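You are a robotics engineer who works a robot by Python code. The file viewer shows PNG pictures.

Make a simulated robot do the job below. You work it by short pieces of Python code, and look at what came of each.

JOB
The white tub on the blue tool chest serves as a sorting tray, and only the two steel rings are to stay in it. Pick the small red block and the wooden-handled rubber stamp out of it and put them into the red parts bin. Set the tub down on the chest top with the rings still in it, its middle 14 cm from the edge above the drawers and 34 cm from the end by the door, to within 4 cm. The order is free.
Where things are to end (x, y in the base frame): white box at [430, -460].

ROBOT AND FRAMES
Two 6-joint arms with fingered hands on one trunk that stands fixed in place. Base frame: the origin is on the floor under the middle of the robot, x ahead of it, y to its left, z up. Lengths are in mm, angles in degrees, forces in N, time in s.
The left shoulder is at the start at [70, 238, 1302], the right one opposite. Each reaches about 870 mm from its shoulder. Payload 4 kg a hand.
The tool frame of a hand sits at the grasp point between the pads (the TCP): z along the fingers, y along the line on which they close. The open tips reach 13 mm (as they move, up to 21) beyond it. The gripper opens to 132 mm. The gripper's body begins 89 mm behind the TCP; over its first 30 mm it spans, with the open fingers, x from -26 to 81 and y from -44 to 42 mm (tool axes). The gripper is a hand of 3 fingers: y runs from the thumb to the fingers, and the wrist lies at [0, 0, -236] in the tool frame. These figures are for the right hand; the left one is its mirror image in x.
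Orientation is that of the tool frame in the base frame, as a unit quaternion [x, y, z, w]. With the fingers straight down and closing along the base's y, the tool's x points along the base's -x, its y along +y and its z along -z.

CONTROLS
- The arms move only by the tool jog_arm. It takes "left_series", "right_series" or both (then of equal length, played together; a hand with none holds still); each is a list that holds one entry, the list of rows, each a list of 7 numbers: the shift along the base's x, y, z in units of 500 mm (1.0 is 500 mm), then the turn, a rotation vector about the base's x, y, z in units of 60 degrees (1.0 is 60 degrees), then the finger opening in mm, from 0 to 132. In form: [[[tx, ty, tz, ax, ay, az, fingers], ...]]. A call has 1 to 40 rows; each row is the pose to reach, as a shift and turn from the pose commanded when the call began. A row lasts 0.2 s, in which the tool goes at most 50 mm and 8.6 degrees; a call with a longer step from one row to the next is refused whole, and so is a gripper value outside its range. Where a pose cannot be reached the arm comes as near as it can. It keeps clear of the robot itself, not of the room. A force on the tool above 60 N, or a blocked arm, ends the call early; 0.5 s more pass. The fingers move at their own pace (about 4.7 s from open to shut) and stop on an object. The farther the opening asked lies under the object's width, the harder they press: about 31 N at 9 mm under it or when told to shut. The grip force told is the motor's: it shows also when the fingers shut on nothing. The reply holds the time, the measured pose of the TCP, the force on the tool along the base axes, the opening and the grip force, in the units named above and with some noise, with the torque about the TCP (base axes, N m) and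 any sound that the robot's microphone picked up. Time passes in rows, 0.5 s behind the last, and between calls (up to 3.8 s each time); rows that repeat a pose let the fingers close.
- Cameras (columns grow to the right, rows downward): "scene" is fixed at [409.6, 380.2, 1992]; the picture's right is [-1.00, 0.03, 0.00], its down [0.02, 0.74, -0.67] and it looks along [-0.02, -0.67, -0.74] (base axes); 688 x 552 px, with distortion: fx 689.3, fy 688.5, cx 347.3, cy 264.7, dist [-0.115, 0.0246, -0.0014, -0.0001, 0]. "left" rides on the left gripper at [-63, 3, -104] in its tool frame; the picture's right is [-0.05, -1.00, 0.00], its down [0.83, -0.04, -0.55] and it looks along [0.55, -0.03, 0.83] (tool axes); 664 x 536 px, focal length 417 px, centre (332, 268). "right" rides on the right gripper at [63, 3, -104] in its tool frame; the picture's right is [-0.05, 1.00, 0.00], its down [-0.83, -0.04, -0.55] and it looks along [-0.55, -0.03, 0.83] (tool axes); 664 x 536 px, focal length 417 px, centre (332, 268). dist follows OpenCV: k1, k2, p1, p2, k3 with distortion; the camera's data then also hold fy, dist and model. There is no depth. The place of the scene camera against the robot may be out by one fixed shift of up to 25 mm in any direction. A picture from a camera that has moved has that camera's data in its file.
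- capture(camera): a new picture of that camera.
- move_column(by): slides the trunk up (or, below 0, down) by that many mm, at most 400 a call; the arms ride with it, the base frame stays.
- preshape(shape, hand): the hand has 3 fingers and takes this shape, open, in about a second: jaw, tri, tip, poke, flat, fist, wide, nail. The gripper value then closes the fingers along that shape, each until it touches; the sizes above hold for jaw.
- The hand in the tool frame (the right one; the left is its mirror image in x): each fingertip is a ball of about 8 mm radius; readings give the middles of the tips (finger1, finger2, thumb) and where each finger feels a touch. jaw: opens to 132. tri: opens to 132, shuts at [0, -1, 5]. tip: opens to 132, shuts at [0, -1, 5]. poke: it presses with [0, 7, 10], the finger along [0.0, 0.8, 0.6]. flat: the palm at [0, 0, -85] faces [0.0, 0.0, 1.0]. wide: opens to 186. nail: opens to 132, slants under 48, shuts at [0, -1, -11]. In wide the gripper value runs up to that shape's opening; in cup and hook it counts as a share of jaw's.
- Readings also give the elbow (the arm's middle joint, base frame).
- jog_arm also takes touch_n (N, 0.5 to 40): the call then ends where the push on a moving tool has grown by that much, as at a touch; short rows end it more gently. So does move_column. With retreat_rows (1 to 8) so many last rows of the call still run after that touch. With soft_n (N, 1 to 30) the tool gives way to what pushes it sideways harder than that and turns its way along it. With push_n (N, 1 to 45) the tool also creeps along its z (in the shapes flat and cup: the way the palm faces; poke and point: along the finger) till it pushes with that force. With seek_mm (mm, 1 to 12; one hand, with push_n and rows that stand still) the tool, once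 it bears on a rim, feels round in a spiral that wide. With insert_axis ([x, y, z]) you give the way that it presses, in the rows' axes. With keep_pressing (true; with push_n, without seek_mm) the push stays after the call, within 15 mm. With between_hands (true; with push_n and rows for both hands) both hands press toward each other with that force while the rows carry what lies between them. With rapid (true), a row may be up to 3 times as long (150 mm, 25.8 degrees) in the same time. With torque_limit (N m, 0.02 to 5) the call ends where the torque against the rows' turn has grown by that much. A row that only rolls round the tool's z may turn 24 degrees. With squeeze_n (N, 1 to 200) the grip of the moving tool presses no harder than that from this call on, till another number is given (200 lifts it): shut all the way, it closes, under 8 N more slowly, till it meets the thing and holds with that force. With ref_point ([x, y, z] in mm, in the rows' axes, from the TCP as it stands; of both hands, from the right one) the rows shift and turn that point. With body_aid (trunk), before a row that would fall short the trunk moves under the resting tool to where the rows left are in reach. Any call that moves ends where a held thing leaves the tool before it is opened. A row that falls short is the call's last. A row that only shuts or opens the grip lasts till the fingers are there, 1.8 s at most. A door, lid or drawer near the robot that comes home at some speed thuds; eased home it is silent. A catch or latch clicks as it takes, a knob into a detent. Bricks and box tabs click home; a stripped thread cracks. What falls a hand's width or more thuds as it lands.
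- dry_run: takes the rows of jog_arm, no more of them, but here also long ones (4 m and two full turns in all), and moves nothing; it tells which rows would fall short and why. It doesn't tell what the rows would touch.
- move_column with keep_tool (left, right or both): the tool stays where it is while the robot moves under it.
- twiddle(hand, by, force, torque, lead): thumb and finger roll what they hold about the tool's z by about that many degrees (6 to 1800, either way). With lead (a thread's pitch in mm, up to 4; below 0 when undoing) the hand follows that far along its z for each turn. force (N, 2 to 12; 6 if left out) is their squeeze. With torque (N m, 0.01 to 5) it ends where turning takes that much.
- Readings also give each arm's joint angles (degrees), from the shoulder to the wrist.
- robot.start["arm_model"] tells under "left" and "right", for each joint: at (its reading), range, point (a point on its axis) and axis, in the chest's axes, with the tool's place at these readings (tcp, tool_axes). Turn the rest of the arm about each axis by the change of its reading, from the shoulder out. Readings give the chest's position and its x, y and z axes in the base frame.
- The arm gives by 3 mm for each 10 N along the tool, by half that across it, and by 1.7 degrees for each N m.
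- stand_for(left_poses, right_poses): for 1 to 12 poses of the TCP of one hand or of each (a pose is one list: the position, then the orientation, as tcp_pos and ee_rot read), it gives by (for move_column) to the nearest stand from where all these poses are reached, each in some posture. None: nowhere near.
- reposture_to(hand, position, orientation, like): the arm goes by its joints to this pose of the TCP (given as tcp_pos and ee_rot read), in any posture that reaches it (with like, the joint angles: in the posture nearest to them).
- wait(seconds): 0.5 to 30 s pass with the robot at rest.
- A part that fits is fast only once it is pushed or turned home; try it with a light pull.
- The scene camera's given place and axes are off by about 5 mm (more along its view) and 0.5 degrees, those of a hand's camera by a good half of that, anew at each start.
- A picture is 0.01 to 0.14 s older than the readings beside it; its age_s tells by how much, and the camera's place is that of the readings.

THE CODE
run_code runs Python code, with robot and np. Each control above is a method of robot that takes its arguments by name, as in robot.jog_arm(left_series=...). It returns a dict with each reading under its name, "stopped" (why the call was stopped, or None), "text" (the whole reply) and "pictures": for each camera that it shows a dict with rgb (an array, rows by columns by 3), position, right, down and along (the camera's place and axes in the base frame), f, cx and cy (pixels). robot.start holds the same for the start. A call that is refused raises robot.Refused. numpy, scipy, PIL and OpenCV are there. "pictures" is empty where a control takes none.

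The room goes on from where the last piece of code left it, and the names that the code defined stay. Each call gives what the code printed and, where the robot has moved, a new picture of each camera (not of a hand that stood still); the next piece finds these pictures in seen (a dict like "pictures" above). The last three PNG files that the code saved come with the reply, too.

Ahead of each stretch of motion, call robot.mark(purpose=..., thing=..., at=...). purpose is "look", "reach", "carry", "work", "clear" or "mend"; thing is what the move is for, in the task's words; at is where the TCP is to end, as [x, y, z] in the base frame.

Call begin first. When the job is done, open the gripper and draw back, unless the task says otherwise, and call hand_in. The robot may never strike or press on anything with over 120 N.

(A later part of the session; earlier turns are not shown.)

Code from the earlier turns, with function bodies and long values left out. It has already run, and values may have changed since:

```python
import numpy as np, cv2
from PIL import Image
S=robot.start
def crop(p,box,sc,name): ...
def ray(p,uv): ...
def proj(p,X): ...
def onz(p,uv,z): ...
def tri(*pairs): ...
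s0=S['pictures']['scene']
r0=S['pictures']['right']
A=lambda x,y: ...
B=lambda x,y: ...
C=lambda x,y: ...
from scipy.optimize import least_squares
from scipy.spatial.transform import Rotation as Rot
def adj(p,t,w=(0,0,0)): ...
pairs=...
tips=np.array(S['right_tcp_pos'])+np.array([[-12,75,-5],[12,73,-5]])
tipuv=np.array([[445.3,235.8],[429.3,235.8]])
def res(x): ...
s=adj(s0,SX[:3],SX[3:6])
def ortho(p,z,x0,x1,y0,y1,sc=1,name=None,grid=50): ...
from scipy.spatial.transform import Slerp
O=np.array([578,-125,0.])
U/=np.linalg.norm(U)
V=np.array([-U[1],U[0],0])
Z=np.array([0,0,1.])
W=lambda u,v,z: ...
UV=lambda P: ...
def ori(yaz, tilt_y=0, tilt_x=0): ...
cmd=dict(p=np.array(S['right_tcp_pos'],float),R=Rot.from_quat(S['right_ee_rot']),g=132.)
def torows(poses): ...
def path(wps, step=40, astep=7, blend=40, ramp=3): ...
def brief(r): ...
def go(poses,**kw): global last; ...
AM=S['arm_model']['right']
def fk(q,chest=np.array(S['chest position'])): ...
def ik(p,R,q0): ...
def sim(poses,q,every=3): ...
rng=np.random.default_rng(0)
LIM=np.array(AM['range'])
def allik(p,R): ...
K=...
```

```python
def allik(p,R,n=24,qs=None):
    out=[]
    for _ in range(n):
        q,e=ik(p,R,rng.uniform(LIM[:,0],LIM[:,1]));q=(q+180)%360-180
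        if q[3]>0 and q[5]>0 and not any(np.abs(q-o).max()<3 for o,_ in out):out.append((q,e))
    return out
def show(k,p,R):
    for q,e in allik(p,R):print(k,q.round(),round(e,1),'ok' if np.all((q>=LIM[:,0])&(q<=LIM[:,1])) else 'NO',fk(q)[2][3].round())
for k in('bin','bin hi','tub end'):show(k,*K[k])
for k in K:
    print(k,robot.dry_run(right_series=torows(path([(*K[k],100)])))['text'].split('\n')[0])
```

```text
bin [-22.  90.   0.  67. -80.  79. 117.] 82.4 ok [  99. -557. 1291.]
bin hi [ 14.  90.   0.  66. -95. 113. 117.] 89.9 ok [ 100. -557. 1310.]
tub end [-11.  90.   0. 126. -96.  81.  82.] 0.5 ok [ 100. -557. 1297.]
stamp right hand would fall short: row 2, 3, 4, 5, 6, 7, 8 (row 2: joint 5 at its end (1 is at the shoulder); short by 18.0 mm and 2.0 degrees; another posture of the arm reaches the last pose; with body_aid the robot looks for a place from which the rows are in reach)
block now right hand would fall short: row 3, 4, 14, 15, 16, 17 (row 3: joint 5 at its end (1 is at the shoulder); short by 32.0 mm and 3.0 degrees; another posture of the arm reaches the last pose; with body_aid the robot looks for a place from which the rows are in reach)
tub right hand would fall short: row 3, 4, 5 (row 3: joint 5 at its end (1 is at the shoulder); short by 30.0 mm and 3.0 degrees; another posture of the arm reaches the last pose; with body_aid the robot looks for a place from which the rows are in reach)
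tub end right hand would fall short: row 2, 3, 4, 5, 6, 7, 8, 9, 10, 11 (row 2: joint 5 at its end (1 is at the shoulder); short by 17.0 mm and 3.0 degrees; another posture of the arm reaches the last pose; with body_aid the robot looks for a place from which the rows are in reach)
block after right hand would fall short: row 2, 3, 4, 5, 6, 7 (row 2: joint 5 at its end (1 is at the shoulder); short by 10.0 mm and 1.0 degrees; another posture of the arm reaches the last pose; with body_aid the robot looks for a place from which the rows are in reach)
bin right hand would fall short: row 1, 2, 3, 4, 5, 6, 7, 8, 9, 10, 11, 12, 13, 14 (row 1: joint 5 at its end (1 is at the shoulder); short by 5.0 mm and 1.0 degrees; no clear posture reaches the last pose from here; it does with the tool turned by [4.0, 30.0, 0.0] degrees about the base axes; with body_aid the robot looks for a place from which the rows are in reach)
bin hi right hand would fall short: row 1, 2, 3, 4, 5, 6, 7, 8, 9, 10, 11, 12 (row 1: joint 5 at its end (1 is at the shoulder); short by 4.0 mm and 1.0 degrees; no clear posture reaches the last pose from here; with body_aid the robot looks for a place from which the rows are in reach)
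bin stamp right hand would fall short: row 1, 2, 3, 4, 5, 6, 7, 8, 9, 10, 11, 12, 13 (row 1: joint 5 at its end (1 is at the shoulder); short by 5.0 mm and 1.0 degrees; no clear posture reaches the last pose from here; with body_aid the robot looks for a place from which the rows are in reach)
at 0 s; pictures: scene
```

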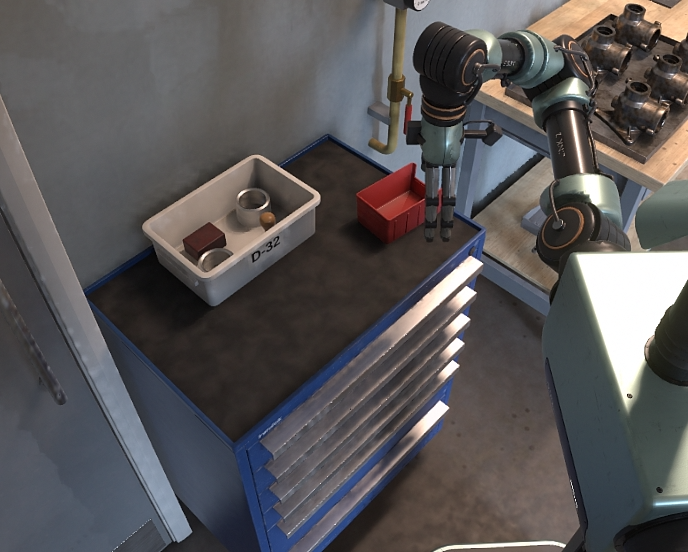

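```python
def intool(p,rd,uv,xt):
    R=Rot.from_quat(rd['right_ee_rot']);o,d=ray(p,uv);o=R.inv().apply(o-np.array(rd['right_tcp_pos']));d=R.inv().apply(d)
    return o+d*(xt-o[0])/d[0]
print('thumb',intool(r0,S,(28,350),11),intool(r0,S,(53,268),10),intool(r0,S,(78,232),7))
print('finger',intool(r0,S,(650,290),21),intool(r0,S,(612,213),21),intool(r0,S,(585,177),18))
crop(r0,(0,200,170,536),3,'a.png');crop(r0,(490,150,664,536),3,'b.png')
CH=np.array(S['chest position'],float)
def fk(q):
    R=np.eye(3);t=np.zeros(3);pts=[]
    for i in range(7):
        a=np.array(AM['axis'][i]);p=np.array(AM['point'][i]);pts.append(R@p+t+CH)
        Ri=cv2.Rodrigues(a*np.radians(q[i]-AM['at'][i]))[0];t=t+R@(p-Ri@p);R=R@Ri
    return R@np.array(AM['tcp'])+t+CH,Rot.from_matrix(R@np.array(AM['tool_axes']).T),pts
def one(k,p,R):
    q,e=ik(p,R,[-40,130,0,80,-40,60,90]);print(k,q.round(),round(e,1),'ok' if e<1 and np.all((q>=LIM[:,0])&(q<=LIM[:,1])) else 'NO')
for dz in(0,100,185):
    CH[2]=1302+dz;print('--- trunk',dz)
    for tx in(0,20):
        one('tub %d'%tx,W(300,247,1010),ori(135,0,tx));one('tub end %d'%tx,W(340,44,1030),ori(135,0,tx))
    for tl in(0,-15):
        one('block %d'%tl,W(288,180,974),ori(45,tl));one('stamp',W(391,99,1020),ori(45,tl));one('stamp hi',W(391,99,1140),ori(45,tl))
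        for z in(975,1025,1075,1110):one('bin %d %d'%(z,tl),np.array([270,-657,z]),ori(38,tl))
CH[2]=1302
```

```text
thumb [ 11.   -55.42 -50.11] [ 10.   -67.93 -20.78] [  7.   -75.49   3.44]
finger [ 21.    50.25 -52.5 ] [ 21.    58.65 -26.42] [18.   67.06  0.07]
--- trunk 0
tub 0 [-53. 141.   0.  74. -29.  50.  32.] 0.0 ok
tub end 0 [ -7.  90.   0. 126. -94.  85.  82.] 2.5 NO
tub 20 [-43. 137.   0.  96. -77.  33.  75.] 0.0 ok
tub end 20 [ -12.   90.    0.  141. -119.   86.   99.] 8.1 NO
block 0 [-50. 141.   0.  90. -39.  39. 135.] 0.0 ok
stamp [ -9.  90.   0. 113. -93.  85. 158.] 24.3 NO
stamp hi [ 13.  90.   0. 113. -84. 105. 158.] 20.4 NO
bin 975 0 [-22.  90.   0.  67. -80.  79. 117.] 82.4 NO
bin 1025 0 [-11.  90.   0.  65. -84.  91. 117.] 92.1 NO
bin 1075 0 [  1.  90.   0.  65. -89. 102. 117.] 95.1 NO
bin 1110 0 [  9.  90.   0.  65. -93. 109. 117.] 92.8 NO
block -15 [-60. 144.   0.  72. -15.  59. 115.] 0.0 ok
stamp [-16.  98.   0. 103. -73.  81. 145.] 0.0 ok
stamp hi [  2. 101.   0. 102. -66.  98. 148.] 0.0 ok
bin 975 -15 [-23.  90.   0.  62. -73.  88. 111.] 36.4 NO
bin 1025 -15 [-12.  90.   0.  61. -78.  99. 112.] 46.3 NO
bin 1075 -15 [ -1.  90.   0.  60. -83. 108. 113.] 50.2 NO
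bin 1110 -15 [  6.  90.   0.  60. -87. 115. 114.] 49.1 NO
--- trunk 100
tub 0 [-70. 145.   0.  67. -18.  41.  25.] 0.0 NO
tub end 0 [  -9.   61.    0.  122. -119.   96.   73.] 0.0 ok
tub 20 [-62. 142.   0.  89. -82.  20.  85.] 0.0 ok
tub end 20 [ -45.  122.    0.  135. -135.   51.  131.] 0.0 ok
block 0 [-68. 146.   0.  82. -26.  29. 126.] 0.0 NO
stamp [ -26.   90.    0.  111. -100.   66.  159.] 1.5 NO
stamp hi [ -5.  90.   0. 113. -92.  89. 158.] 26.0 NO
bin 975 0 [-42.  90.   0.  73. -74.  55. 119.] 43.6 NO
bin 1025 0 [-32.  90.   0.  70. -77.  67. 118.] 66.1 NO
bin 1075 0 [-22.  90.   0.  67. -80.  79. 117.] 82.4 NO
bin 1110 0 [-14.  90.   0.  66. -83.  88. 117.] 89.9 NO
block -15 [-78. 148.   0.  62.  -3.  53. 107.] 0.0 NO
stamp [-47. 117.   0.  97. -54.  50. 133.] 0.0 ok
stamp hi [ -7.  92.   0. 103. -77.  91. 148.] 0.0 ok
bin 975 -15 [-40.  90.   0.  68. -66.  67. 110.] 0.7 ok
bin 1025 -15 [-32.  90.   0.  65. -69.  78. 111.] 21.1 NO
bin 1075 -15 [-23.  90.   0.  62. -73.  88. 111.] 36.4 NO
bin 1110 -15 [-16.  90.   0.  61. -76.  96. 111.] 43.9 NO
--- trunk 185
tub 0 [-87. 149.   0.  54.  -3.  39.  16.] 0.0 NO
tub end 0 [-63. 136.   0. 113. -97.  19. 101.] 0.0 ok
tub 20 [-78. 148.   0.  79. -81.  11.  92.] 0.0 NO
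tub end 20 [ -68.  143.    0.  124. -155.   40.  165.] 0.0 NO
block 0 [-85. 151.   0.  70.  -6.  25. 112.] 0.0 NO
stamp [-62. 124.   0. 103. -81.  23. 162.] 0.0 ok
stamp hi [-20.  90.   0. 112. -98.  73. 158.] 12.1 NO
bin 975 0 [-70. 103.   0.  75. -47.  27. 109.] 0.0 NO
bin 1025 0 [-48.  90.   0.  75. -74.  47. 120.] 24.2 NO
bin 1075 0 [-39.  90.   0.  72. -75.  59. 118.] 51.0 NO
bin 1110 0 [-32.  90.   0.  70. -77.  67. 118.] 66.1 NO
block -15 [-96. 152.   0.  45.   9.  54. 101.] 0.0 NO
stamp [-70. 131.   0.  87. -28.  35. 115.] 0.0 NO
stamp hi [-37. 111.   0. 100. -61.  60. 138.] 0.0 ok
bin 975 -15 [  -5.   61.    0.   53. -106.   83.  106.] 0.0 ok
bin 1025 -15 [-72. 108.   0.  63. -28.  52.  94.] 0.0 NO
bin 1075 -15 [-38.  90.   0.  67. -67.  71. 110.] 7.3 NO
bin 1110 -15 [-32.  90.   0.  65. -69.  78. 111.] 21.1 NO
at 0 s; pictures: a.png, b.png
```

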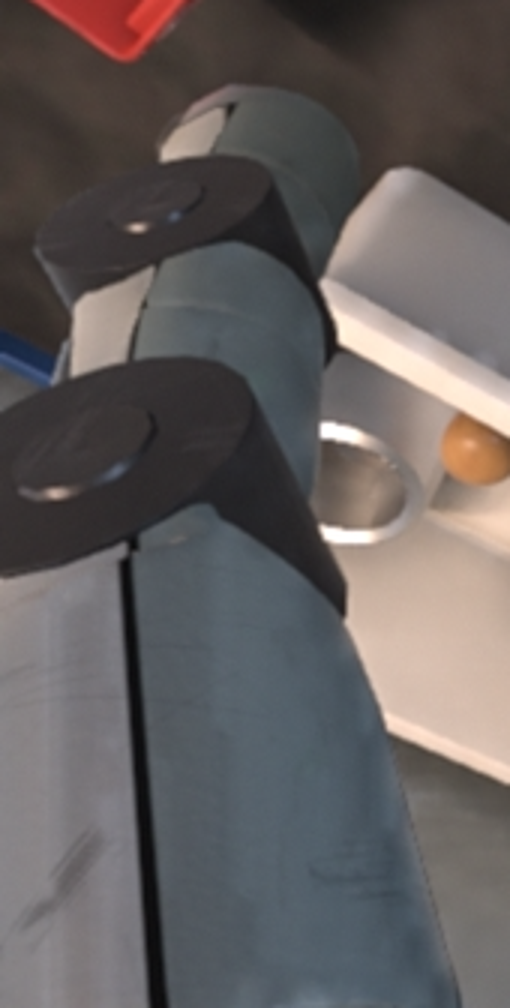

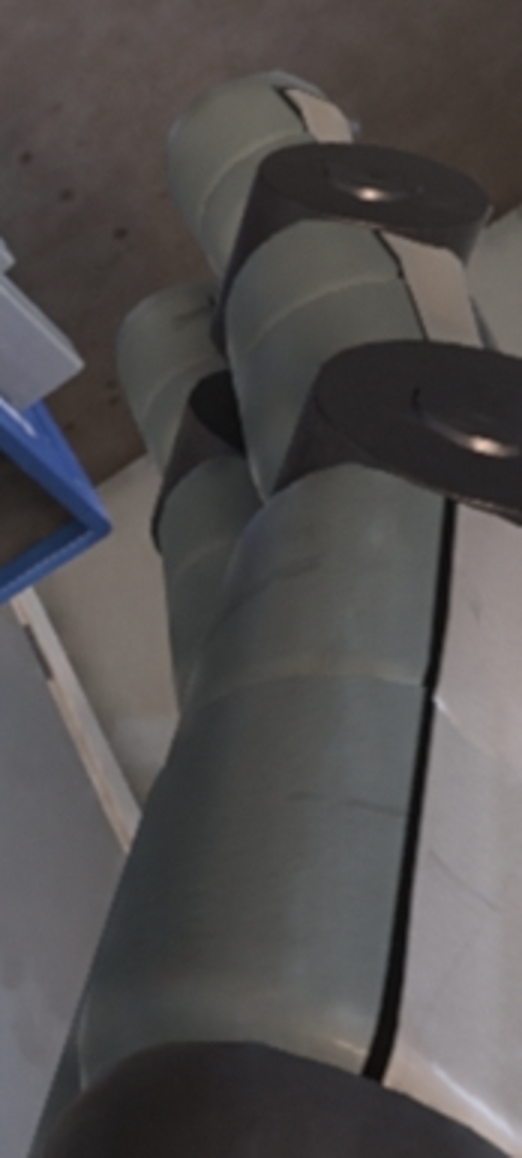

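```python
def ikb(p,R,q0,post='down'):
    idx=[0,1,3,4,5,6];lo=np.full(6,-400.);hi=-lo
    if post=='down':hi[1]=90
    else:lo[1]=90
    def f(x):
        q=np.zeros(7);q[idx]=x;P,Q,_=fk(q);return np.r_[P-p,1000*(Q*R.inv()).as_rotvec()]
    o=least_squares(f,np.clip(np.array(q0,float)[idx],lo+2,hi-2),bounds=(lo,hi));q=np.zeros(7);q[idx]=o.x;return q,np.linalg.norm(o.fun)
def one(k,p,R,post='down'):
    q,e=ikb(p,R,[10,50,0,70,-130,90,90] if post=='down' else [-40,130,0,80,-40,60,90],post);print(k,q.round(),round(e,1),'ok' if e<1 and np.all((q>=LIM[:,0])&(q<=LIM[:,1])) else 'NO',fk(q)[2][3].round());return q
CH[2]=1302+190
one('tub hover',W(300,240,1130),ori(135,0,20))
for tx in(15,25,35):
    one('tub %d'%tx,W(300,247,1000),ori(135,0,tx));one('tub end %d'%tx,W(340,44,1030),ori(135,0,tx));one('tub end up %d'%tx,W(340,30,1090),ori(135,0,tx))
for tl in(-15,-22,-30):
    print('--',tl)
    one('block %d'%tl,W(288,180,974),ori(45,tl));one('block hi',W(288,180,1100),ori(45,tl));one('stamp',W(391,99,1020),ori(45,tl));one('stamp hi',W(391,99,1140),ori(45,tl))
    for z in(975,1025,1075,1110,1140):one('bin %d %d'%(z,tl),np.array([270,-657,z]),ori(38,tl))
```

```text
tub hover [  17.   40.    0.   94. -154.   96.   44.] 0.0 ok [ 172. -443. 1267.]
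tub 15 [  18.   31.    0.   72. -159.   80.   36.] 0.0 ok [ 186. -402. 1241.]
tub end 15 [ -19.   39.    0.  121. -156.   90.   64.] 0.0 ok [  20. -440. 1248.]
tub end up 15 [ -19.   51.    0.  131. -147.   94.   75.] 0.0 ok [  33. -487. 1293.]
tub 25 [  11.   30.    0.   80. -167.   73.   42.] 0.0 NO [ 154. -398. 1227.]
tub end 25 [ -23.   32.    0.  125. -172.   85.   63.] 0.0 NO [  -9. -409. 1232.]
tub end up 25 [ -23.   42.    0.  135. -165.   94.   71.] 0.0 NO [   4. -451. 1261.]
tub 35 [   5.   28.    0.   85. -177.   66.   48.] 0.0 NO [ 128. -388. 1214.]
tub end 35 [ -28.   23.    0.  126. -189.   78.   60.] 0.0 NO [ -39. -364. 1218.]
tub end up 35 [ -28.   29.    0.  137. -186.   89.   63.] 0.0 NO [ -33. -392. 1230.]
-- -15
block -15 [  34.   27.    0.   43. -151.   95.  115.] 0.0 ok [ 257. -384. 1275.]
block hi [  33.   34.    0.   67. -143.  115.  125.] 0.0 NO [ 241. -414. 1285.]
stamp [  -0.   49.    0.   87. -121.   99.  133.] 0.0 ok [ 100. -478. 1281.]
stamp hi [  -2.   68.    0.   99. -100.  100.  145.] 0.0 ok [  97. -534. 1371.]
bin 975 -15 [  -4.   60.    0.   51. -107.   83.  105.] 0.0 ok [  89. -514. 1330.]
bin 1025 -15 [-16.  71.   0.  62. -93.  81. 111.] 0.0 ok [  70. -539. 1382.]
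bin 1075 -15 [-39.  90.   0.  67. -66.  69. 110.] 6.3 NO [  94. -557. 1474.]
bin 1110 -15 [-33.  90.   0.  65. -69.  75. 111.] 23.7 NO [  96. -557. 1476.]
bin 1140 -15 [-28.  90.   0.  63. -71.  80. 111.] 36.4 NO [  98. -557. 1479.]
-- -22
block -22 [  53.   26.    0.   11. -157.   88.  106.] 1.9 NO [ 318. -378. 1342.]
block hi [  39.   32.    0.   55. -144.  117.  120.] 0.0 NO [ 266. -408. 1302.]
stamp [   6.   46.    0.   78. -121.  105.  128.] 0.0 ok [ 125. -466. 1273.]
stamp hi [   6.   60.    0.   92. -103.  111.  141.] 0.0 ok [ 117. -515. 1337.]
bin 975 -22 [  14.   54.    0.   33. -121.   92.   95.] 0.0 ok [ 144. -498. 1319.]
bin 1025 -22 [   2.   62.    0.   48. -107.   95.  103.] 0.0 ok [ 106. -521. 1345.]
bin 1075 -22 [ -9.  72.   0.  58. -93.  94. 109.] 0.0 ok [  86. -542. 1391.]
bin 1110 -22 [-21.  83.   0.  62. -78.  89. 111.] 0.0 ok [  85. -555. 1445.]
bin 1140 -22 [-28.  90.   0.  62. -68.  87. 109.] 9.3 NO [  98. -557. 1479.]
-- -30
block -30 [  52.   27.    0.   11. -155.   96.  105.] 33.1 NO [ 316. -382. 1342.]
block hi [  50.   31.    0.   35. -149.  117.  113.] 0.0 NO [ 301. -400. 1337.]
stamp [  14.   42.    0.   67. -124.  112.  122.] 0.0 ok [ 157. -452. 1269.]
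stamp hi [  13.   54.    0.   82. -106.  121.  136.] 0.0 NO [ 144. -496. 1315.]
bin 975 -30 [  32.   51.    0.   11. -136.   95.   85.] 20.2 NO [ 204. -487. 1340.]
bin 1025 -30 [  30.   55.    0.   18. -134.  102.   88.] 0.0 ok [ 191. -498. 1348.]
bin 1075 -30 [  15.   62.    0.   40. -115.  109.   99.] 0.0 ok [ 138. -519. 1354.]
bin 1110 -30 [   9.   67.    0.   47. -107.  111.  103.] 0.0 ok [ 121. -532. 1373.]
bin 1140 -30 [   5.   72.    0.   51. -100.  112.  106.] 0.0 ok [ 110. -541. 1394.]
at 0 s; pictures: none, as the robot has not moved
```

```python
CH[2]=1302+190
for ty in(-10,0,10):
  for tx in(20,26):
    one('tub %d %d'%(ty,tx),W(300,247,1000),ori(135,ty,tx));one('   end',W(340,44,1020),ori(135,ty,tx))
HP,HR=W(355,200,1170),ori(135,0,18)
qh=one('hover',HP,HR)
q0=np.array(S['right_joint angles'])
for t in np.linspace(0,1,9):
    P,R,pts=fk(q0+(qh-q0)*t);print(P.round(),UV(P),R.apply([0,0,1]),'elbow',pts[3].round(),'wrist',pts[5].round())
pose=lambda p,R:list(map(float,list(p)+list(R.as_quat())))
print(robot.stand_for(right_poses=[pose(HP,HR),pose(W(300,247,1000),ori(135,0,18)),pose(W(340,44,1000),ori(135,0,18)),pose(W(288,180,987),ori(45,-13)),pose(np.array([260,-665,990]),ori(38,-13)),pose(np.array([305,-630,1030]),ori(38,-20))])['text'])
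```

```text
tub -10 20 [  20.   25.    0.   72. -176.   83.   36.] 0.0 NO [ 197. -373. 1229.]
   end [ -14.   22.    0.  119. -180.   98.   50.] 0.0 NO [  27. -359. 1198.]
tub -10 26 [  15.   24.    0.   76. -180.   79.   39.] 0.0 NO [ 178. -370. 1219.]
   end [ -18.   19.    0.  121. -189.   93.   49.] 0.0 NO [   8. -339. 1194.]
tub 0 20 [  15.   31.    0.   76. -163.   77.   39.] 0.0 ok [ 170. -401. 1234.]
   end [ -21.   35.    0.  122. -166.   86.   62.] 0.0 NO [   4. -419. 1235.]
tub 0 26 [  11.   30.    0.   81. -168.   73.   43.] 0.0 NO [ 152. -397. 1225.]
   end [ -24.   30.    0.  124. -175.   83.   61.] 0.0 NO [ -14. -397. 1226.]
tub 10 20 [   9.   36.    0.   78. -149.   68.   41.] 0.0 ok [ 143. -427. 1243.]
   end [ -30.   48.    0.  123. -156.   69.   75.] 0.0 ok [  -9. -476. 1293.]
tub 10 26 [   6.   36.    0.   83. -155.   64.   46.] 0.0 ok [ 126. -423. 1236.]
   end [ -32.   43.    0.  125. -167.   68.   75.] 0.0 NO [ -27. -454. 1276.]
hover [   2.   64.    0.  108. -130.   91.   59.] 0.0 ok [ 107. -525. 1353.]
[ 261. -364. 1467.] [ 393.2  -53.5 1467.4] [ 0. -0. -1.] elbow [  50. -551. 1560.] wrist [ 261. -364. 1704.]
[ 308. -375. 1450.] [ 367.4  -12.7 1449.7] [ 0.07  0.02 -1.  ] elbow [  71. -555. 1541.] wrist [ 292. -379. 1685.]
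[ 352. -388. 1426.] [ 345.5   27.7 1426.4] [ 0.13  0.03 -0.99] elbow [  90. -557. 1519.] wrist [ 322. -395. 1661.]
[ 392. -404. 1397.] [ 328.8   66.8 1397.2] [ 0.18  0.02 -0.98] elbow [ 104. -557. 1494.] wrist [ 350. -410. 1630.]
[ 425. -423. 1362.] [ 318.5  103.7 1361.9] [ 0.22  0.   -0.98] elbow [ 114. -555. 1467.] wrist [ 374. -424. 1593.]
[ 450. -444. 1321.] [ 315.5  136.9 1320.6] [ 0.24 -0.03 -0.97] elbow [ 120. -550. 1438.] wrist [ 394. -437. 1550.]
[ 467. -468. 1274.] [ 320.4  165.  1274. ] [ 0.25 -0.08 -0.96] elbow [ 120. -544. 1409.] wrist [ 408. -448. 1502.]
[ 472. -492. 1223.] [ 333.6  186.5 1223.3] [ 0.24 -0.15 -0.96] elbow [ 116. -535. 1381.] wrist [ 415. -458. 1450.]
[ 467. -517. 1170.] [ 355.  200. 1170.] [ 0.22 -0.22 -0.95] elbow [ 107. -525. 1353.] wrist [ 415. -465. 1395.]
by: None
at 0 s; pictures: scene
```

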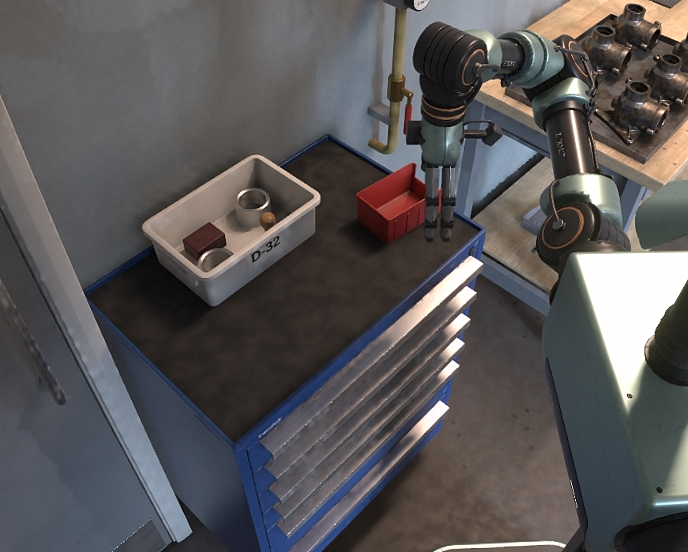

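```python
L={'hover':(HP,HR),'tub':(W(300,247,1000),ori(135,0,18)),'tub8':(W(300,247,1000),ori(135,8,20)),'end':(W(340,44,1000),ori(135,0,18)),'end8':(W(340,44,1000),ori(135,8,20)),
'block':(W(288,180,987),ori(45,-13)),'binb':(np.array([260,-665,990]),ori(38,-13)),'binb20':(np.array([260,-665,990]),ori(38,-20)),'bins':(np.array([305,-630,1030]),ori(38,-20)),'bins hi':(np.array([330,-610,1120]),ori(38,-20))}
for k,v in L.items():
    print(k,robot.stand_for(right_poses=[pose(*v)])['text']);one('   ',*v)
```

```text
hover by: 0.0
    [   2.   64.    0.  108. -130.   91.   59.] 0.0 ok [ 107. -525. 1353.]
tub by: 0.0
    [  16.   31.    0.   74. -161.   78.   38.] 0.0 ok [ 176. -402. 1237.]
tub8 by: 0.0
    [  10.   35.    0.   78. -152.   70.   41.] 0.0 ok [ 148. -422. 1241.]
end by: 100.0
    [ -20.   33.    0.  118. -165.   85.   60.] 0.0 NO [   6. -410. 1229.]
end8 by: 100.0
    [ -27.   41.    0.  120. -160.   71.   69.] 0.0 ok [ -13. -446. 1263.]
block by: -100.0
    [  31.   28.    0.   51. -150.   98.  118.] 0.0 ok [ 243. -389. 1266.]
binb by: None
    [-14.  66.   0.  57. -99.  78. 108.] 0.0 ok [  69. -529. 1357.]
binb20 by: 100.0
    [   3.   59.    0.   43. -111.   90.   99.] 0.0 ok [ 111. -512. 1330.]
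bins by: 100.0
    [   2.   61.    0.   56. -108.   95.  111.] 0.0 ok [ 106. -518. 1340.]
bins hi by: -100.0
    [ -3.  73.   0.  70. -94.  98. 123.] 0.0 ok [  96. -543. 1397.]
at 0 s; pictures: scene
```

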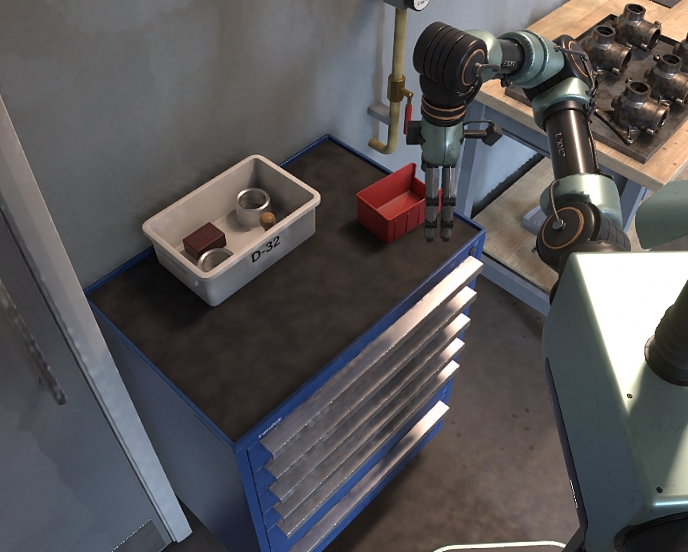

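```python
HP,HR=W(335,205,1170),ori(135,5,18)
CH[2]=1302+188;qh=one('hover',HP,HR)
robot.mark(purpose="reach",thing="white tub",at=list(map(float,W(300,247,1000).round())))
r=robot.move_column(by=188);print(r['text'])
r=robot.reposture_to(hand='right',position=list(map(float,HP)),orientation=list(map(float,HR.as_quat())),like=list(map(float,qh)));print(r['text']);last=r
cmd.update(p=HP,R=HR);CH=np.array(r['chest position'],float)
```

```text
hover [   4.   63.    0.  106. -128.   87.   60.] 0.0 ok [ 110. -522. 1347.]
time: 2.9
left_tcp_pos: [314.4, 325.4, 1365.8]
left_ee_rot: [0.0, 1.0, 0.0, -0.002]
left_ft_force: [-0.2, -0.6, 0.2]
left_wrist_torque: [-0.04, 0.01, 0.02]
left_grip_width: 132.0
left_finger_force: 0.1
left_shape: jaw
left_fingertips: [[-11.8, 74.1, 4.4], [12.1, 74.2, 4.9], [0.5, -75.0, 4.1]]
left_joint angles: [12.9, 122.1, 0.0, 138.4, -58.3, 76.2, -49.3]
left_elbow: [62.8, 507.0, 1663.7]
right_tcp_pos: [261.2, -364.4, 1463.9]
right_ee_rot: [-0.001, 1.0, 0.0, -0.001]
right_ft_force: [-0.1, 0.4, -0.6]
right_wrist_torque: [0.02, 0.03, 0.0]
right_grip_width: 131.9
right_finger_force: 0.0
right_shape: jaw
right_fingertips: [[12.1, 75.1, 5.3], [-12.0, 73.2, 5.6], [0.1, -75.2, 3.9]]
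right_joint angles: [42.8, 101.2, 0.0, 132.7, -51.9, 113.8, 136.5]
right_elbow: [51.3, -551.1, 1558.7]
trunk travel left (down, up): [-936.0, 4.0]
chest position: [3.1, -0.0, 1490.8]
chest axes: [[1.0, 0.0, -0.0017], [0.0, 1.0, 0.0003], [0.0017, -0.0003, 1.0]]
time: 6.3
left_tcp_pos: [313.9, 325.3, 1365.9]
left_ee_rot: [0.0, 1.0, 0.0, -0.001]
left_ft_force: [0.4, 0.8, -0.2]
left_wrist_torque: [0.02, -0.01, 0.04]
left_grip_width: 132.0
left_finger_force: 0.0
left_shape: jaw
left_fingertips: [[-11.8, 74.1, 4.4], [12.1, 74.2, 4.9], [0.5, -75.0, 4.1]]
left_joint angles: [13.1, 122.1, 0.0, 138.4, -58.1, 76.3, -49.3]
left_elbow: [63.1, 504.7, 1663.5]
right_tcp_pos: [485.0, -506.6, 1170.0]
right_ee_rot: [-0.372, 0.914, -0.129, 0.099]
right_ft_force: [0.2, 0.7, 0.0]
right_wrist_torque: [0.01, -0.03, -0.02]
right_grip_width: 132.0
right_finger_force: 0.1
right_shape: jaw
right_fingertips: [[12.1, 75.1, 5.3], [-12.0, 73.2, 5.6], [0.1, -75.2, 3.9]]
right_joint angles: [3.5, 63.2, 0.0, 106.8, -128.2, 87.6, 59.9]
right_elbow: [107.1, -523.4, 1347.1]
trunk travel left (down, up): [-936.0, 4.0]
chest position: [2.1, -0.0, 1489.6]
chest axes: [[1.0, 0.0, -0.0016], [0.0, 1.0, 0.0002], [0.0016, -0.0002, 1.0]]
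at 6 s; pictures: scene, right, left
```

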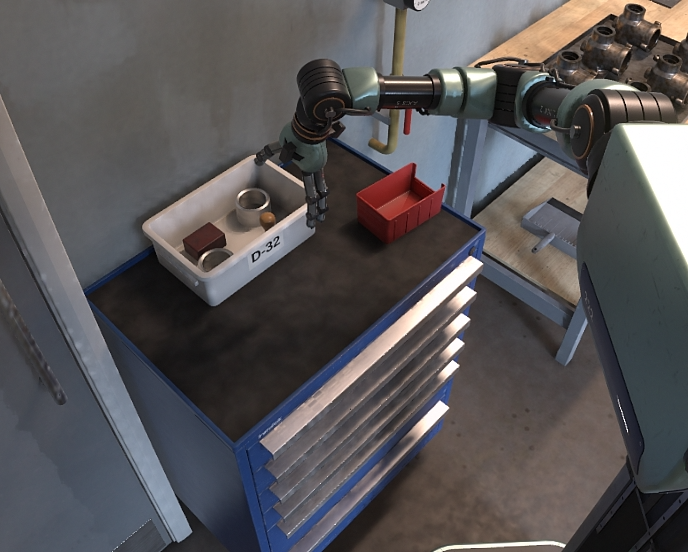

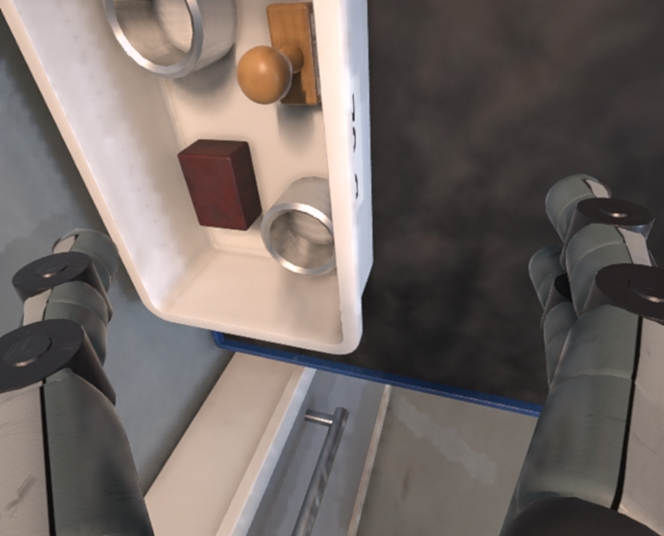

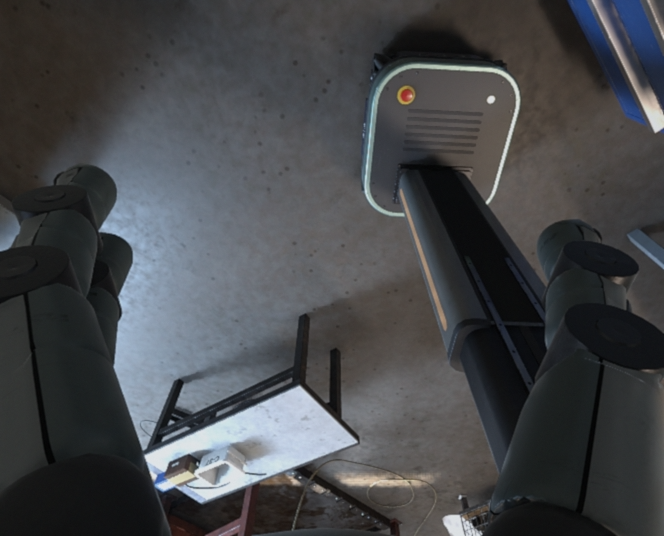

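```python
r1=seen['right'];s1=seen['scene'];rd1=last
crop(r1,(90,0,390,370),3,'a.png');crop(s1,(345,150,460,255),8,'b.png');crop(s1,(240,110,350,240),8,'c.png')
print({k:v for k,v in r1.items() if k!='rgb'})
```

```text
{'position': array([ 409. , -531.7, 1261.7]), 'right': array([-0.62,  0.73, -0.3 ]), 'down': array([0.46, 0.65, 0.61]), 'along': array([ 0.64,  0.24, -0.73]), 'f': 417.3, 'cx': 332.0, 'cy': 268.0, 'age_s': 0.022}
at 6 s; pictures: a.png, b.png, c.png
```

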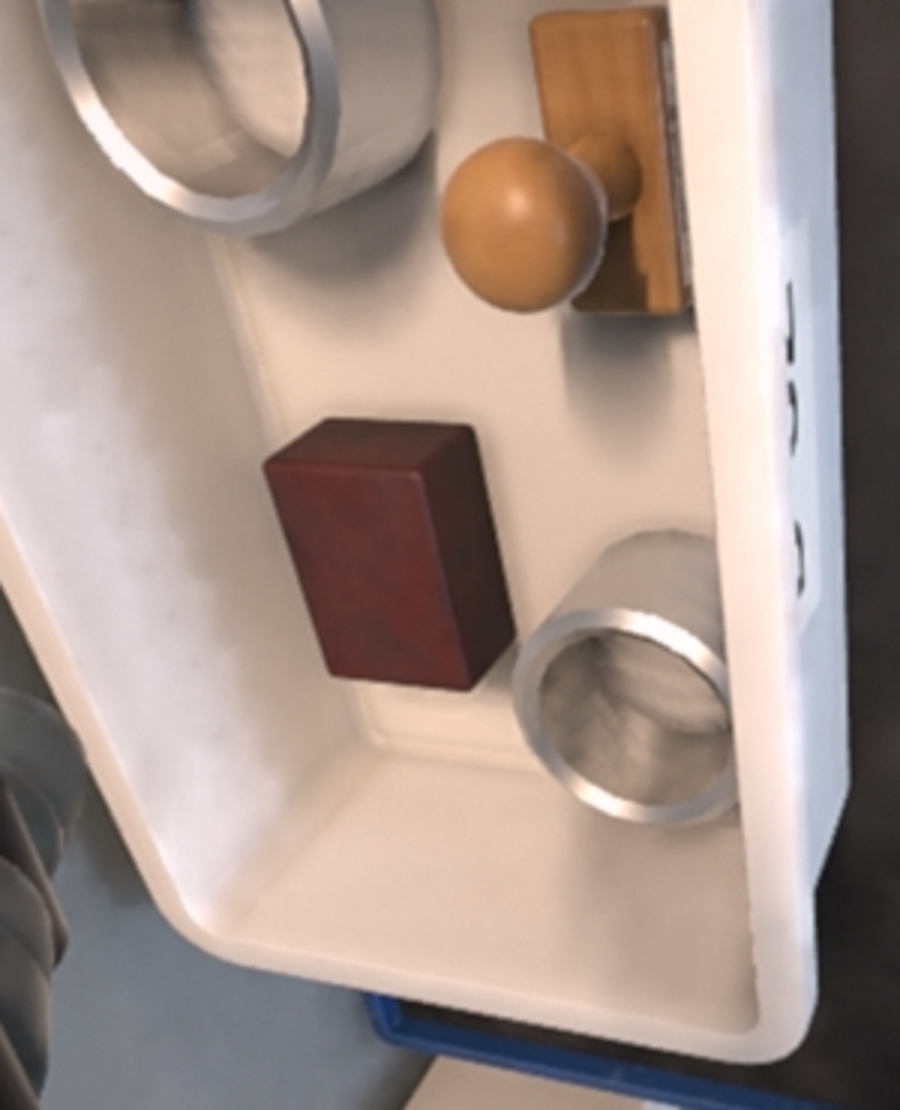

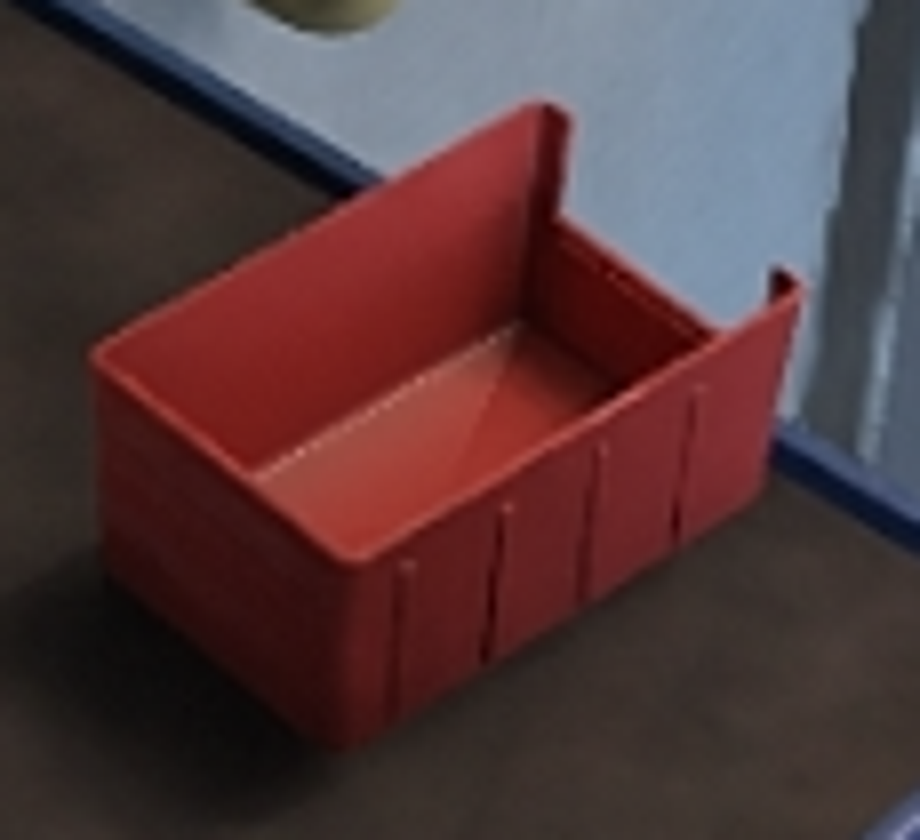

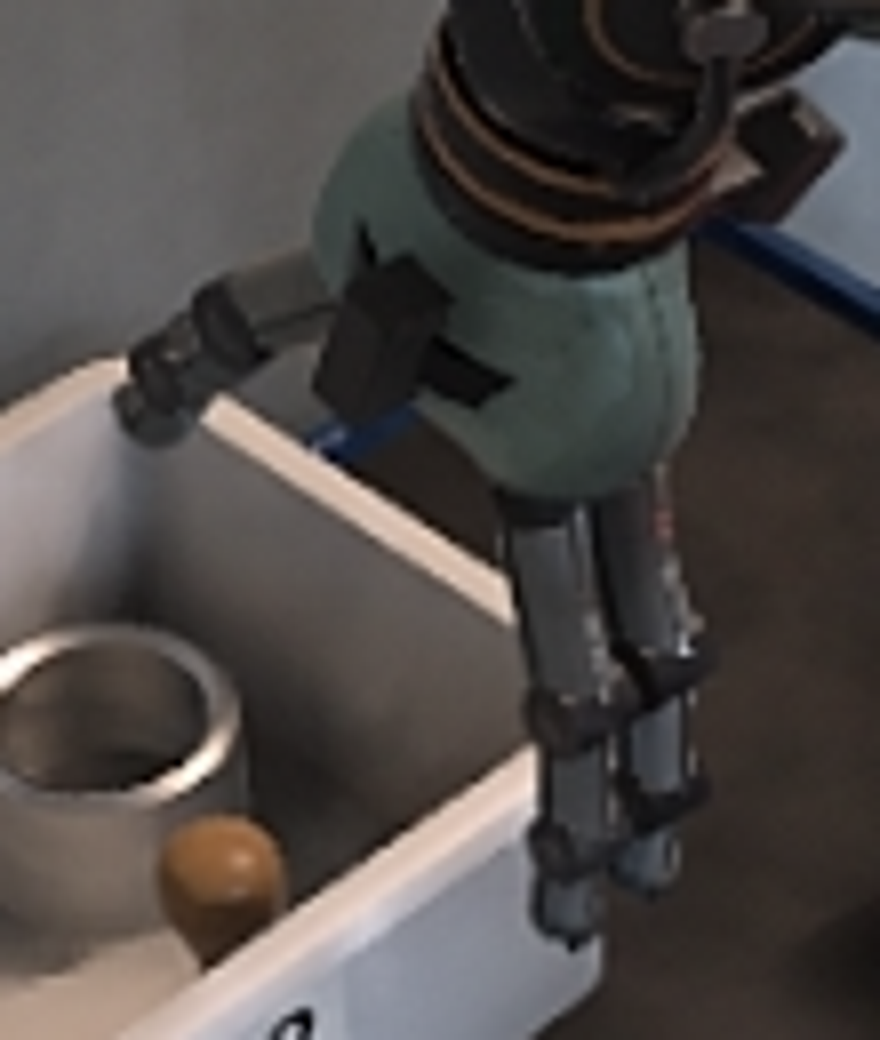

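```python
D=lambda x,y:(90+x/3-.5,y/3-.5)
E=lambda x,y:(345+x/8-.5,150+y/8-.5)
F=lambda x,y:(240+x/8-.5,110+y/8-.5)
def hadj(p,x):
    M=np.array([p['right'],p['down'],p['along']]).T
    return adj(p,M@x[:3],M@x[3:6])
obs={k:{'s':a,'r0':b} for k,(a,b) in pairs.items()}
for k,uv in dict(knob=D(523,224),b1=D(329,675),b2=D(264,465),b3=D(420,474),b4=D(468,690),cb=D(381,1043)).items():obs[k]['r1']=uv
T1=np.array(rd1['right_tcp_pos'])+Rot.from_quat(rd1['right_ee_rot']).apply(rd1['right_fingertips'])
t1uv=np.array([F(643,863),F(567,908),F(155,408)])
def cams(x):return dict(s=adj(s0,x[:3],x[3:6]),r0=hadj(r0,x[6:]),r1=hadj(r1,x[6:]))
def tri0(*pairs):
    A_=np.zeros((3,3));b=np.zeros(3)
    for p,uv in pairs:
        o,d=ray(p,uv);M=(np.eye(3)-np.outer(d,d))*(.3 if 'dist' in p else 1);A_+=M;b+=M@o
    return np.linalg.solve(A_,b)
def res(x):
    c=cams(x);o=[]
    for k,ob in obs.items():
        X=tri0(*[(c[n],uv) for n,uv in ob.items()])
        for n,uv in ob.items():o+=list((proj(c[n],X)[0]-uv)/.8)
    o+=list((proj(c['s'],tips)-tipuv).ravel())+list((proj(c['s'],T1)-t1uv).ravel())
    o+=list(x[:3]/15)+list(x[3:6]/.4)+list(x[6:9]/2)+list(x[9:12]/.3)
    return o
f=least_squares(res,np.zeros(12)+.01,diff_step=1e-3);print(f.x,np.abs(f.fun).max(),np.std(f.fun));CX=f.x
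c=cams(CX);SC=lambda p:adj(p,CX[:3],CX[3:6]);HC=lambda p:hadj(p,CX[6:])
for k,ob in obs.items():X=tri0(*[(c[n],uv) for n,uv in ob.items()]);print(k,X,UV(X))
print('rim fl',UV(tri0((c['s'],A(378,685)),(c['r0'],B(938,730)),(c['r1'],D(790,1052)))))
print('rim bl',UV(tri0((c['s'],A(65,432)),(c['r0'],B(595,972)),(c['r1'],D(190,945)))))
for n,uv in dict(i1=D(668,5),i2=D(712,450),i3=D(752,1000),o1=D(735,5),o2=D(772,450),o3=D(803,1000)).items():print(n,UV(onz(c['r1'],uv,1054)))
for uv in(D(530,15),D(655,8),D(680,312),D(572,308)):print('stamp base',UV(onz(c['r1'],uv,972)))
print('ring2',UV(onz(c['r1'],D(635,718),1003)))
print('block bottom',UV(onz(c['r1'],D(472,428),957)),UV(onz(c['r1'],D(515,637),957)))
print('tub bottom',UV(onz(c['r1'],D(833,5),953)),UV(onz(c['r1'],D(850,780),953)))
for n,uv in dict(a=E(350,565),b=E(88,356),c=E(545,98),d=E(806,288)).items():print('bin',n,onz(c['s'],uv,1027))
print('bin floor corner',onz(c['s'],E(522,320),957))
```

```text
[ -0.53  -1.67 -23.43   0.34   0.33   0.06  -0.01  -1.25  -0.71   0.01   0.48  -0.21] 1.6111429106048143 0.5185621571884184
cf [ 569.65 -124.39  971.7 ] [  5.5  -6.3 971.7]
cb [ 881.97 -442.81  976.16] [  7.9 439.7 976.2]
knob [ 533.45 -574.96 1029.37] [ 348.5  288.2 1029.4]
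b1 [ 700.7  -552.29  999.34] [213.7 389.8 999.3]
b2 [ 653.47 -599.16  999.36] [280.3 389.8 999.4]
b3 [ 620.22 -566.32  999.63] [280.8 343.1 999.6]
b4 [ 668.   -520.28  997.87] [214.4 344.1 997.9]
ring [ 568.01 -647.69 1012.55] [ 375.1  364.1 1012.6]
bin1 [ 300.69 -559.87 1038.42] [ 503.1  113.5 1038.4]
bin2 [ 359.46 -634.81 1035.31] [ 514.1  208.1 1035.3]
bin3 [ 300.47 -562.58  970.1 ] [505.2 115.3 970.1]
handle [ 512.06 -132.15  930.2 ] [ 51.9 -41.4 930.2]
rim fl [ 158.   233.5 1061.4]
rim bl [ 154.3  417.9 1060.7]
i1 [ 385.6  245.7 1054. ]
i2 [ 316.3  244.  1054. ]
i3 [ 168.9  244.4 1054. ]
o1 [ 385.2  235.3 1054. ]
o2 [ 317.   232.6 1054. ]
o3 [ 172.5  230.7 1054. ]
stamp base [375.9 307.5 972. ]
stamp base [376.3 278.7 972. ]
stamp base [314.3 278.9 972. ]
stamp base [314.4 307.1 972. ]
ring2 [ 215.5  290.4 1003. ]
block bottom [275.4 350.4 957. ] [206.9 349.7 957. ]
tub bottom [373.6 245.1 953. ] [164.8 242.1 953. ]
bin a [ 299.53 -569.17 1027.  ]
bin b [ 360.48 -644.95 1027.  ]
bin c [ 236.31 -743.26 1027.  ]
bin d [ 176.23 -667.37 1027.  ]
bin floor corner [ 238.24 -733.34  957.  ]
at 6 s; pictures: none, as the robot has not moved
```

```python
for k,ob in obs.items():
    if 'r1' in ob:
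        X,e=tri((r0,ob['r0']),(r1,ob['r1']));X2,e2=tri((c['s'],ob['s']),(r1,ob['r1']));print(k,UV(X),e,UV(X2),e2)
def rrect(cu,cv,a,b,rad,z,ang=0):
    P=[]
    for (sx,sy,t0) in((1,1,0),(-1,1,90),(-1,-1,180),(1,-1,270)):
        for t in np.radians(np.linspace(t0,t0+90,6)):P.append((sx*(a-rad)+rad*np.cos(t),sy*(b-rad)+rad*np.sin(t)))
    P.append(P[0]);P=np.array(P);Q=np.concatenate([np.linspace(p,q,8) for p,q in zip(P,P[1:])])
    ca,sa=np.cos(np.radians(ang)),np.sin(np.radians(ang))
    return np.array([W(cu+x*ca-y*sa,cv+x*sa+y*ca,z) for x,y in Q])
def over(p,box,sc,curves,name):
    im=np.array(Image.fromarray(p['rgb']).crop(box).resize(((box[2]-box[0])*sc,(box[3]-box[1])*sc),Image.BICUBIC))
    for cv_ in curves:
        uv=(proj(p,cv_)+.5-np.array(box[:2]))*sc
        cv2.polylines(im,[uv.round().astype(np.int32)],False,(0,255,0),1,cv2.LINE_AA)
    Image.fromarray(im).save(name)
for z in(1058,1062,1066):
    print(z,[UV(onz(c['s'],uv,z))[:2] for uv in(A(378,660),A(100,432),A(628,92),A(920,283),A(680,455),A(515,572))],[UV(onz(c['r1'],uv,z))[:2] for uv in(D(668,5),D(712,450),D(752,1000))],[UV(onz(c['r0'],uv,z))[:2] for uv in(B(378,433),B(585,551))])
cur=[rrect(298,331,148,98,14,1062),rrect(298,331,138,88,6,1062),rrect(298,331,136,86,10,964),rrect(375,364,33,33,33,1012.6)]
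over(c['s'],(130,140,340,320),5,cur,'a.png');over(c['r0'],(80,240,340,500),4,cur,'b.png');over(c['r1'],(0,0,390,370),3,cur,'c.png')
```

```text
cb [ 16.2 439.3 982.6] [1.5, 1.5] [  9.  441.8 976.7] [3.6, 3.6]
knob [ 351.2  285.6 1036.4] [2.2, 2.2] [ 347.5  288.8 1029.6] [0.6, 0.6]
b1 [ 220.6  385.3 1008. ] [1.3, 1.3] [ 214.2  391.2 1000.7] [1.0, 1.0]
b2 [ 286.3  382.9 1009.8] [2.1, 2.1] [ 280.1  390.8 1001.1] [0.6, 0.6]
b3 [ 286.6  337.7 1010.2] [1.8, 1.8] [280.  344.2 999.5] [1.2, 1.2]
b4 [ 220.8  340.8 1006.2] [2.0, 2.0] [214.1 345.2 999.4] [1.4, 1.4]
1058 [array([166.7, 245.9]), array([164.4, 410.8]), array([432. , 416.6]), array([434.7, 247.6]), array([307.8, 244.7]), array([227.4, 243.4])] [array([386. , 244.3]), array([318. , 242.6]), array([173.5, 242.9])] [array([345.4, 245.3]), array([278.8, 245.9])]
1062 [array([164.9, 242.7]), array([162.7, 406.9]), array([429.1, 412.6]), array([431.8, 244.4]), array([305.4, 241.5]), array([225.3, 240.3])] [array([386.4, 242.8]), array([319.8, 241.2]), array([178.1, 241.5])] [array([346.6, 241. ]), array([280.8, 241.6])]
1066 [array([163.2, 239.5]), array([160.9, 403. ]), array([426.2, 408.7]), array([428.8, 241.2]), array([303. , 238.3]), array([223.3, 237.1])] [array([386.8, 241.3]), array([321.6, 239.7]), array([182.7, 240. ])] [array([347.7, 236.7]), array([282.7, 237.3])]
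at 6 s; pictures: a.png, b.png, c.png
```

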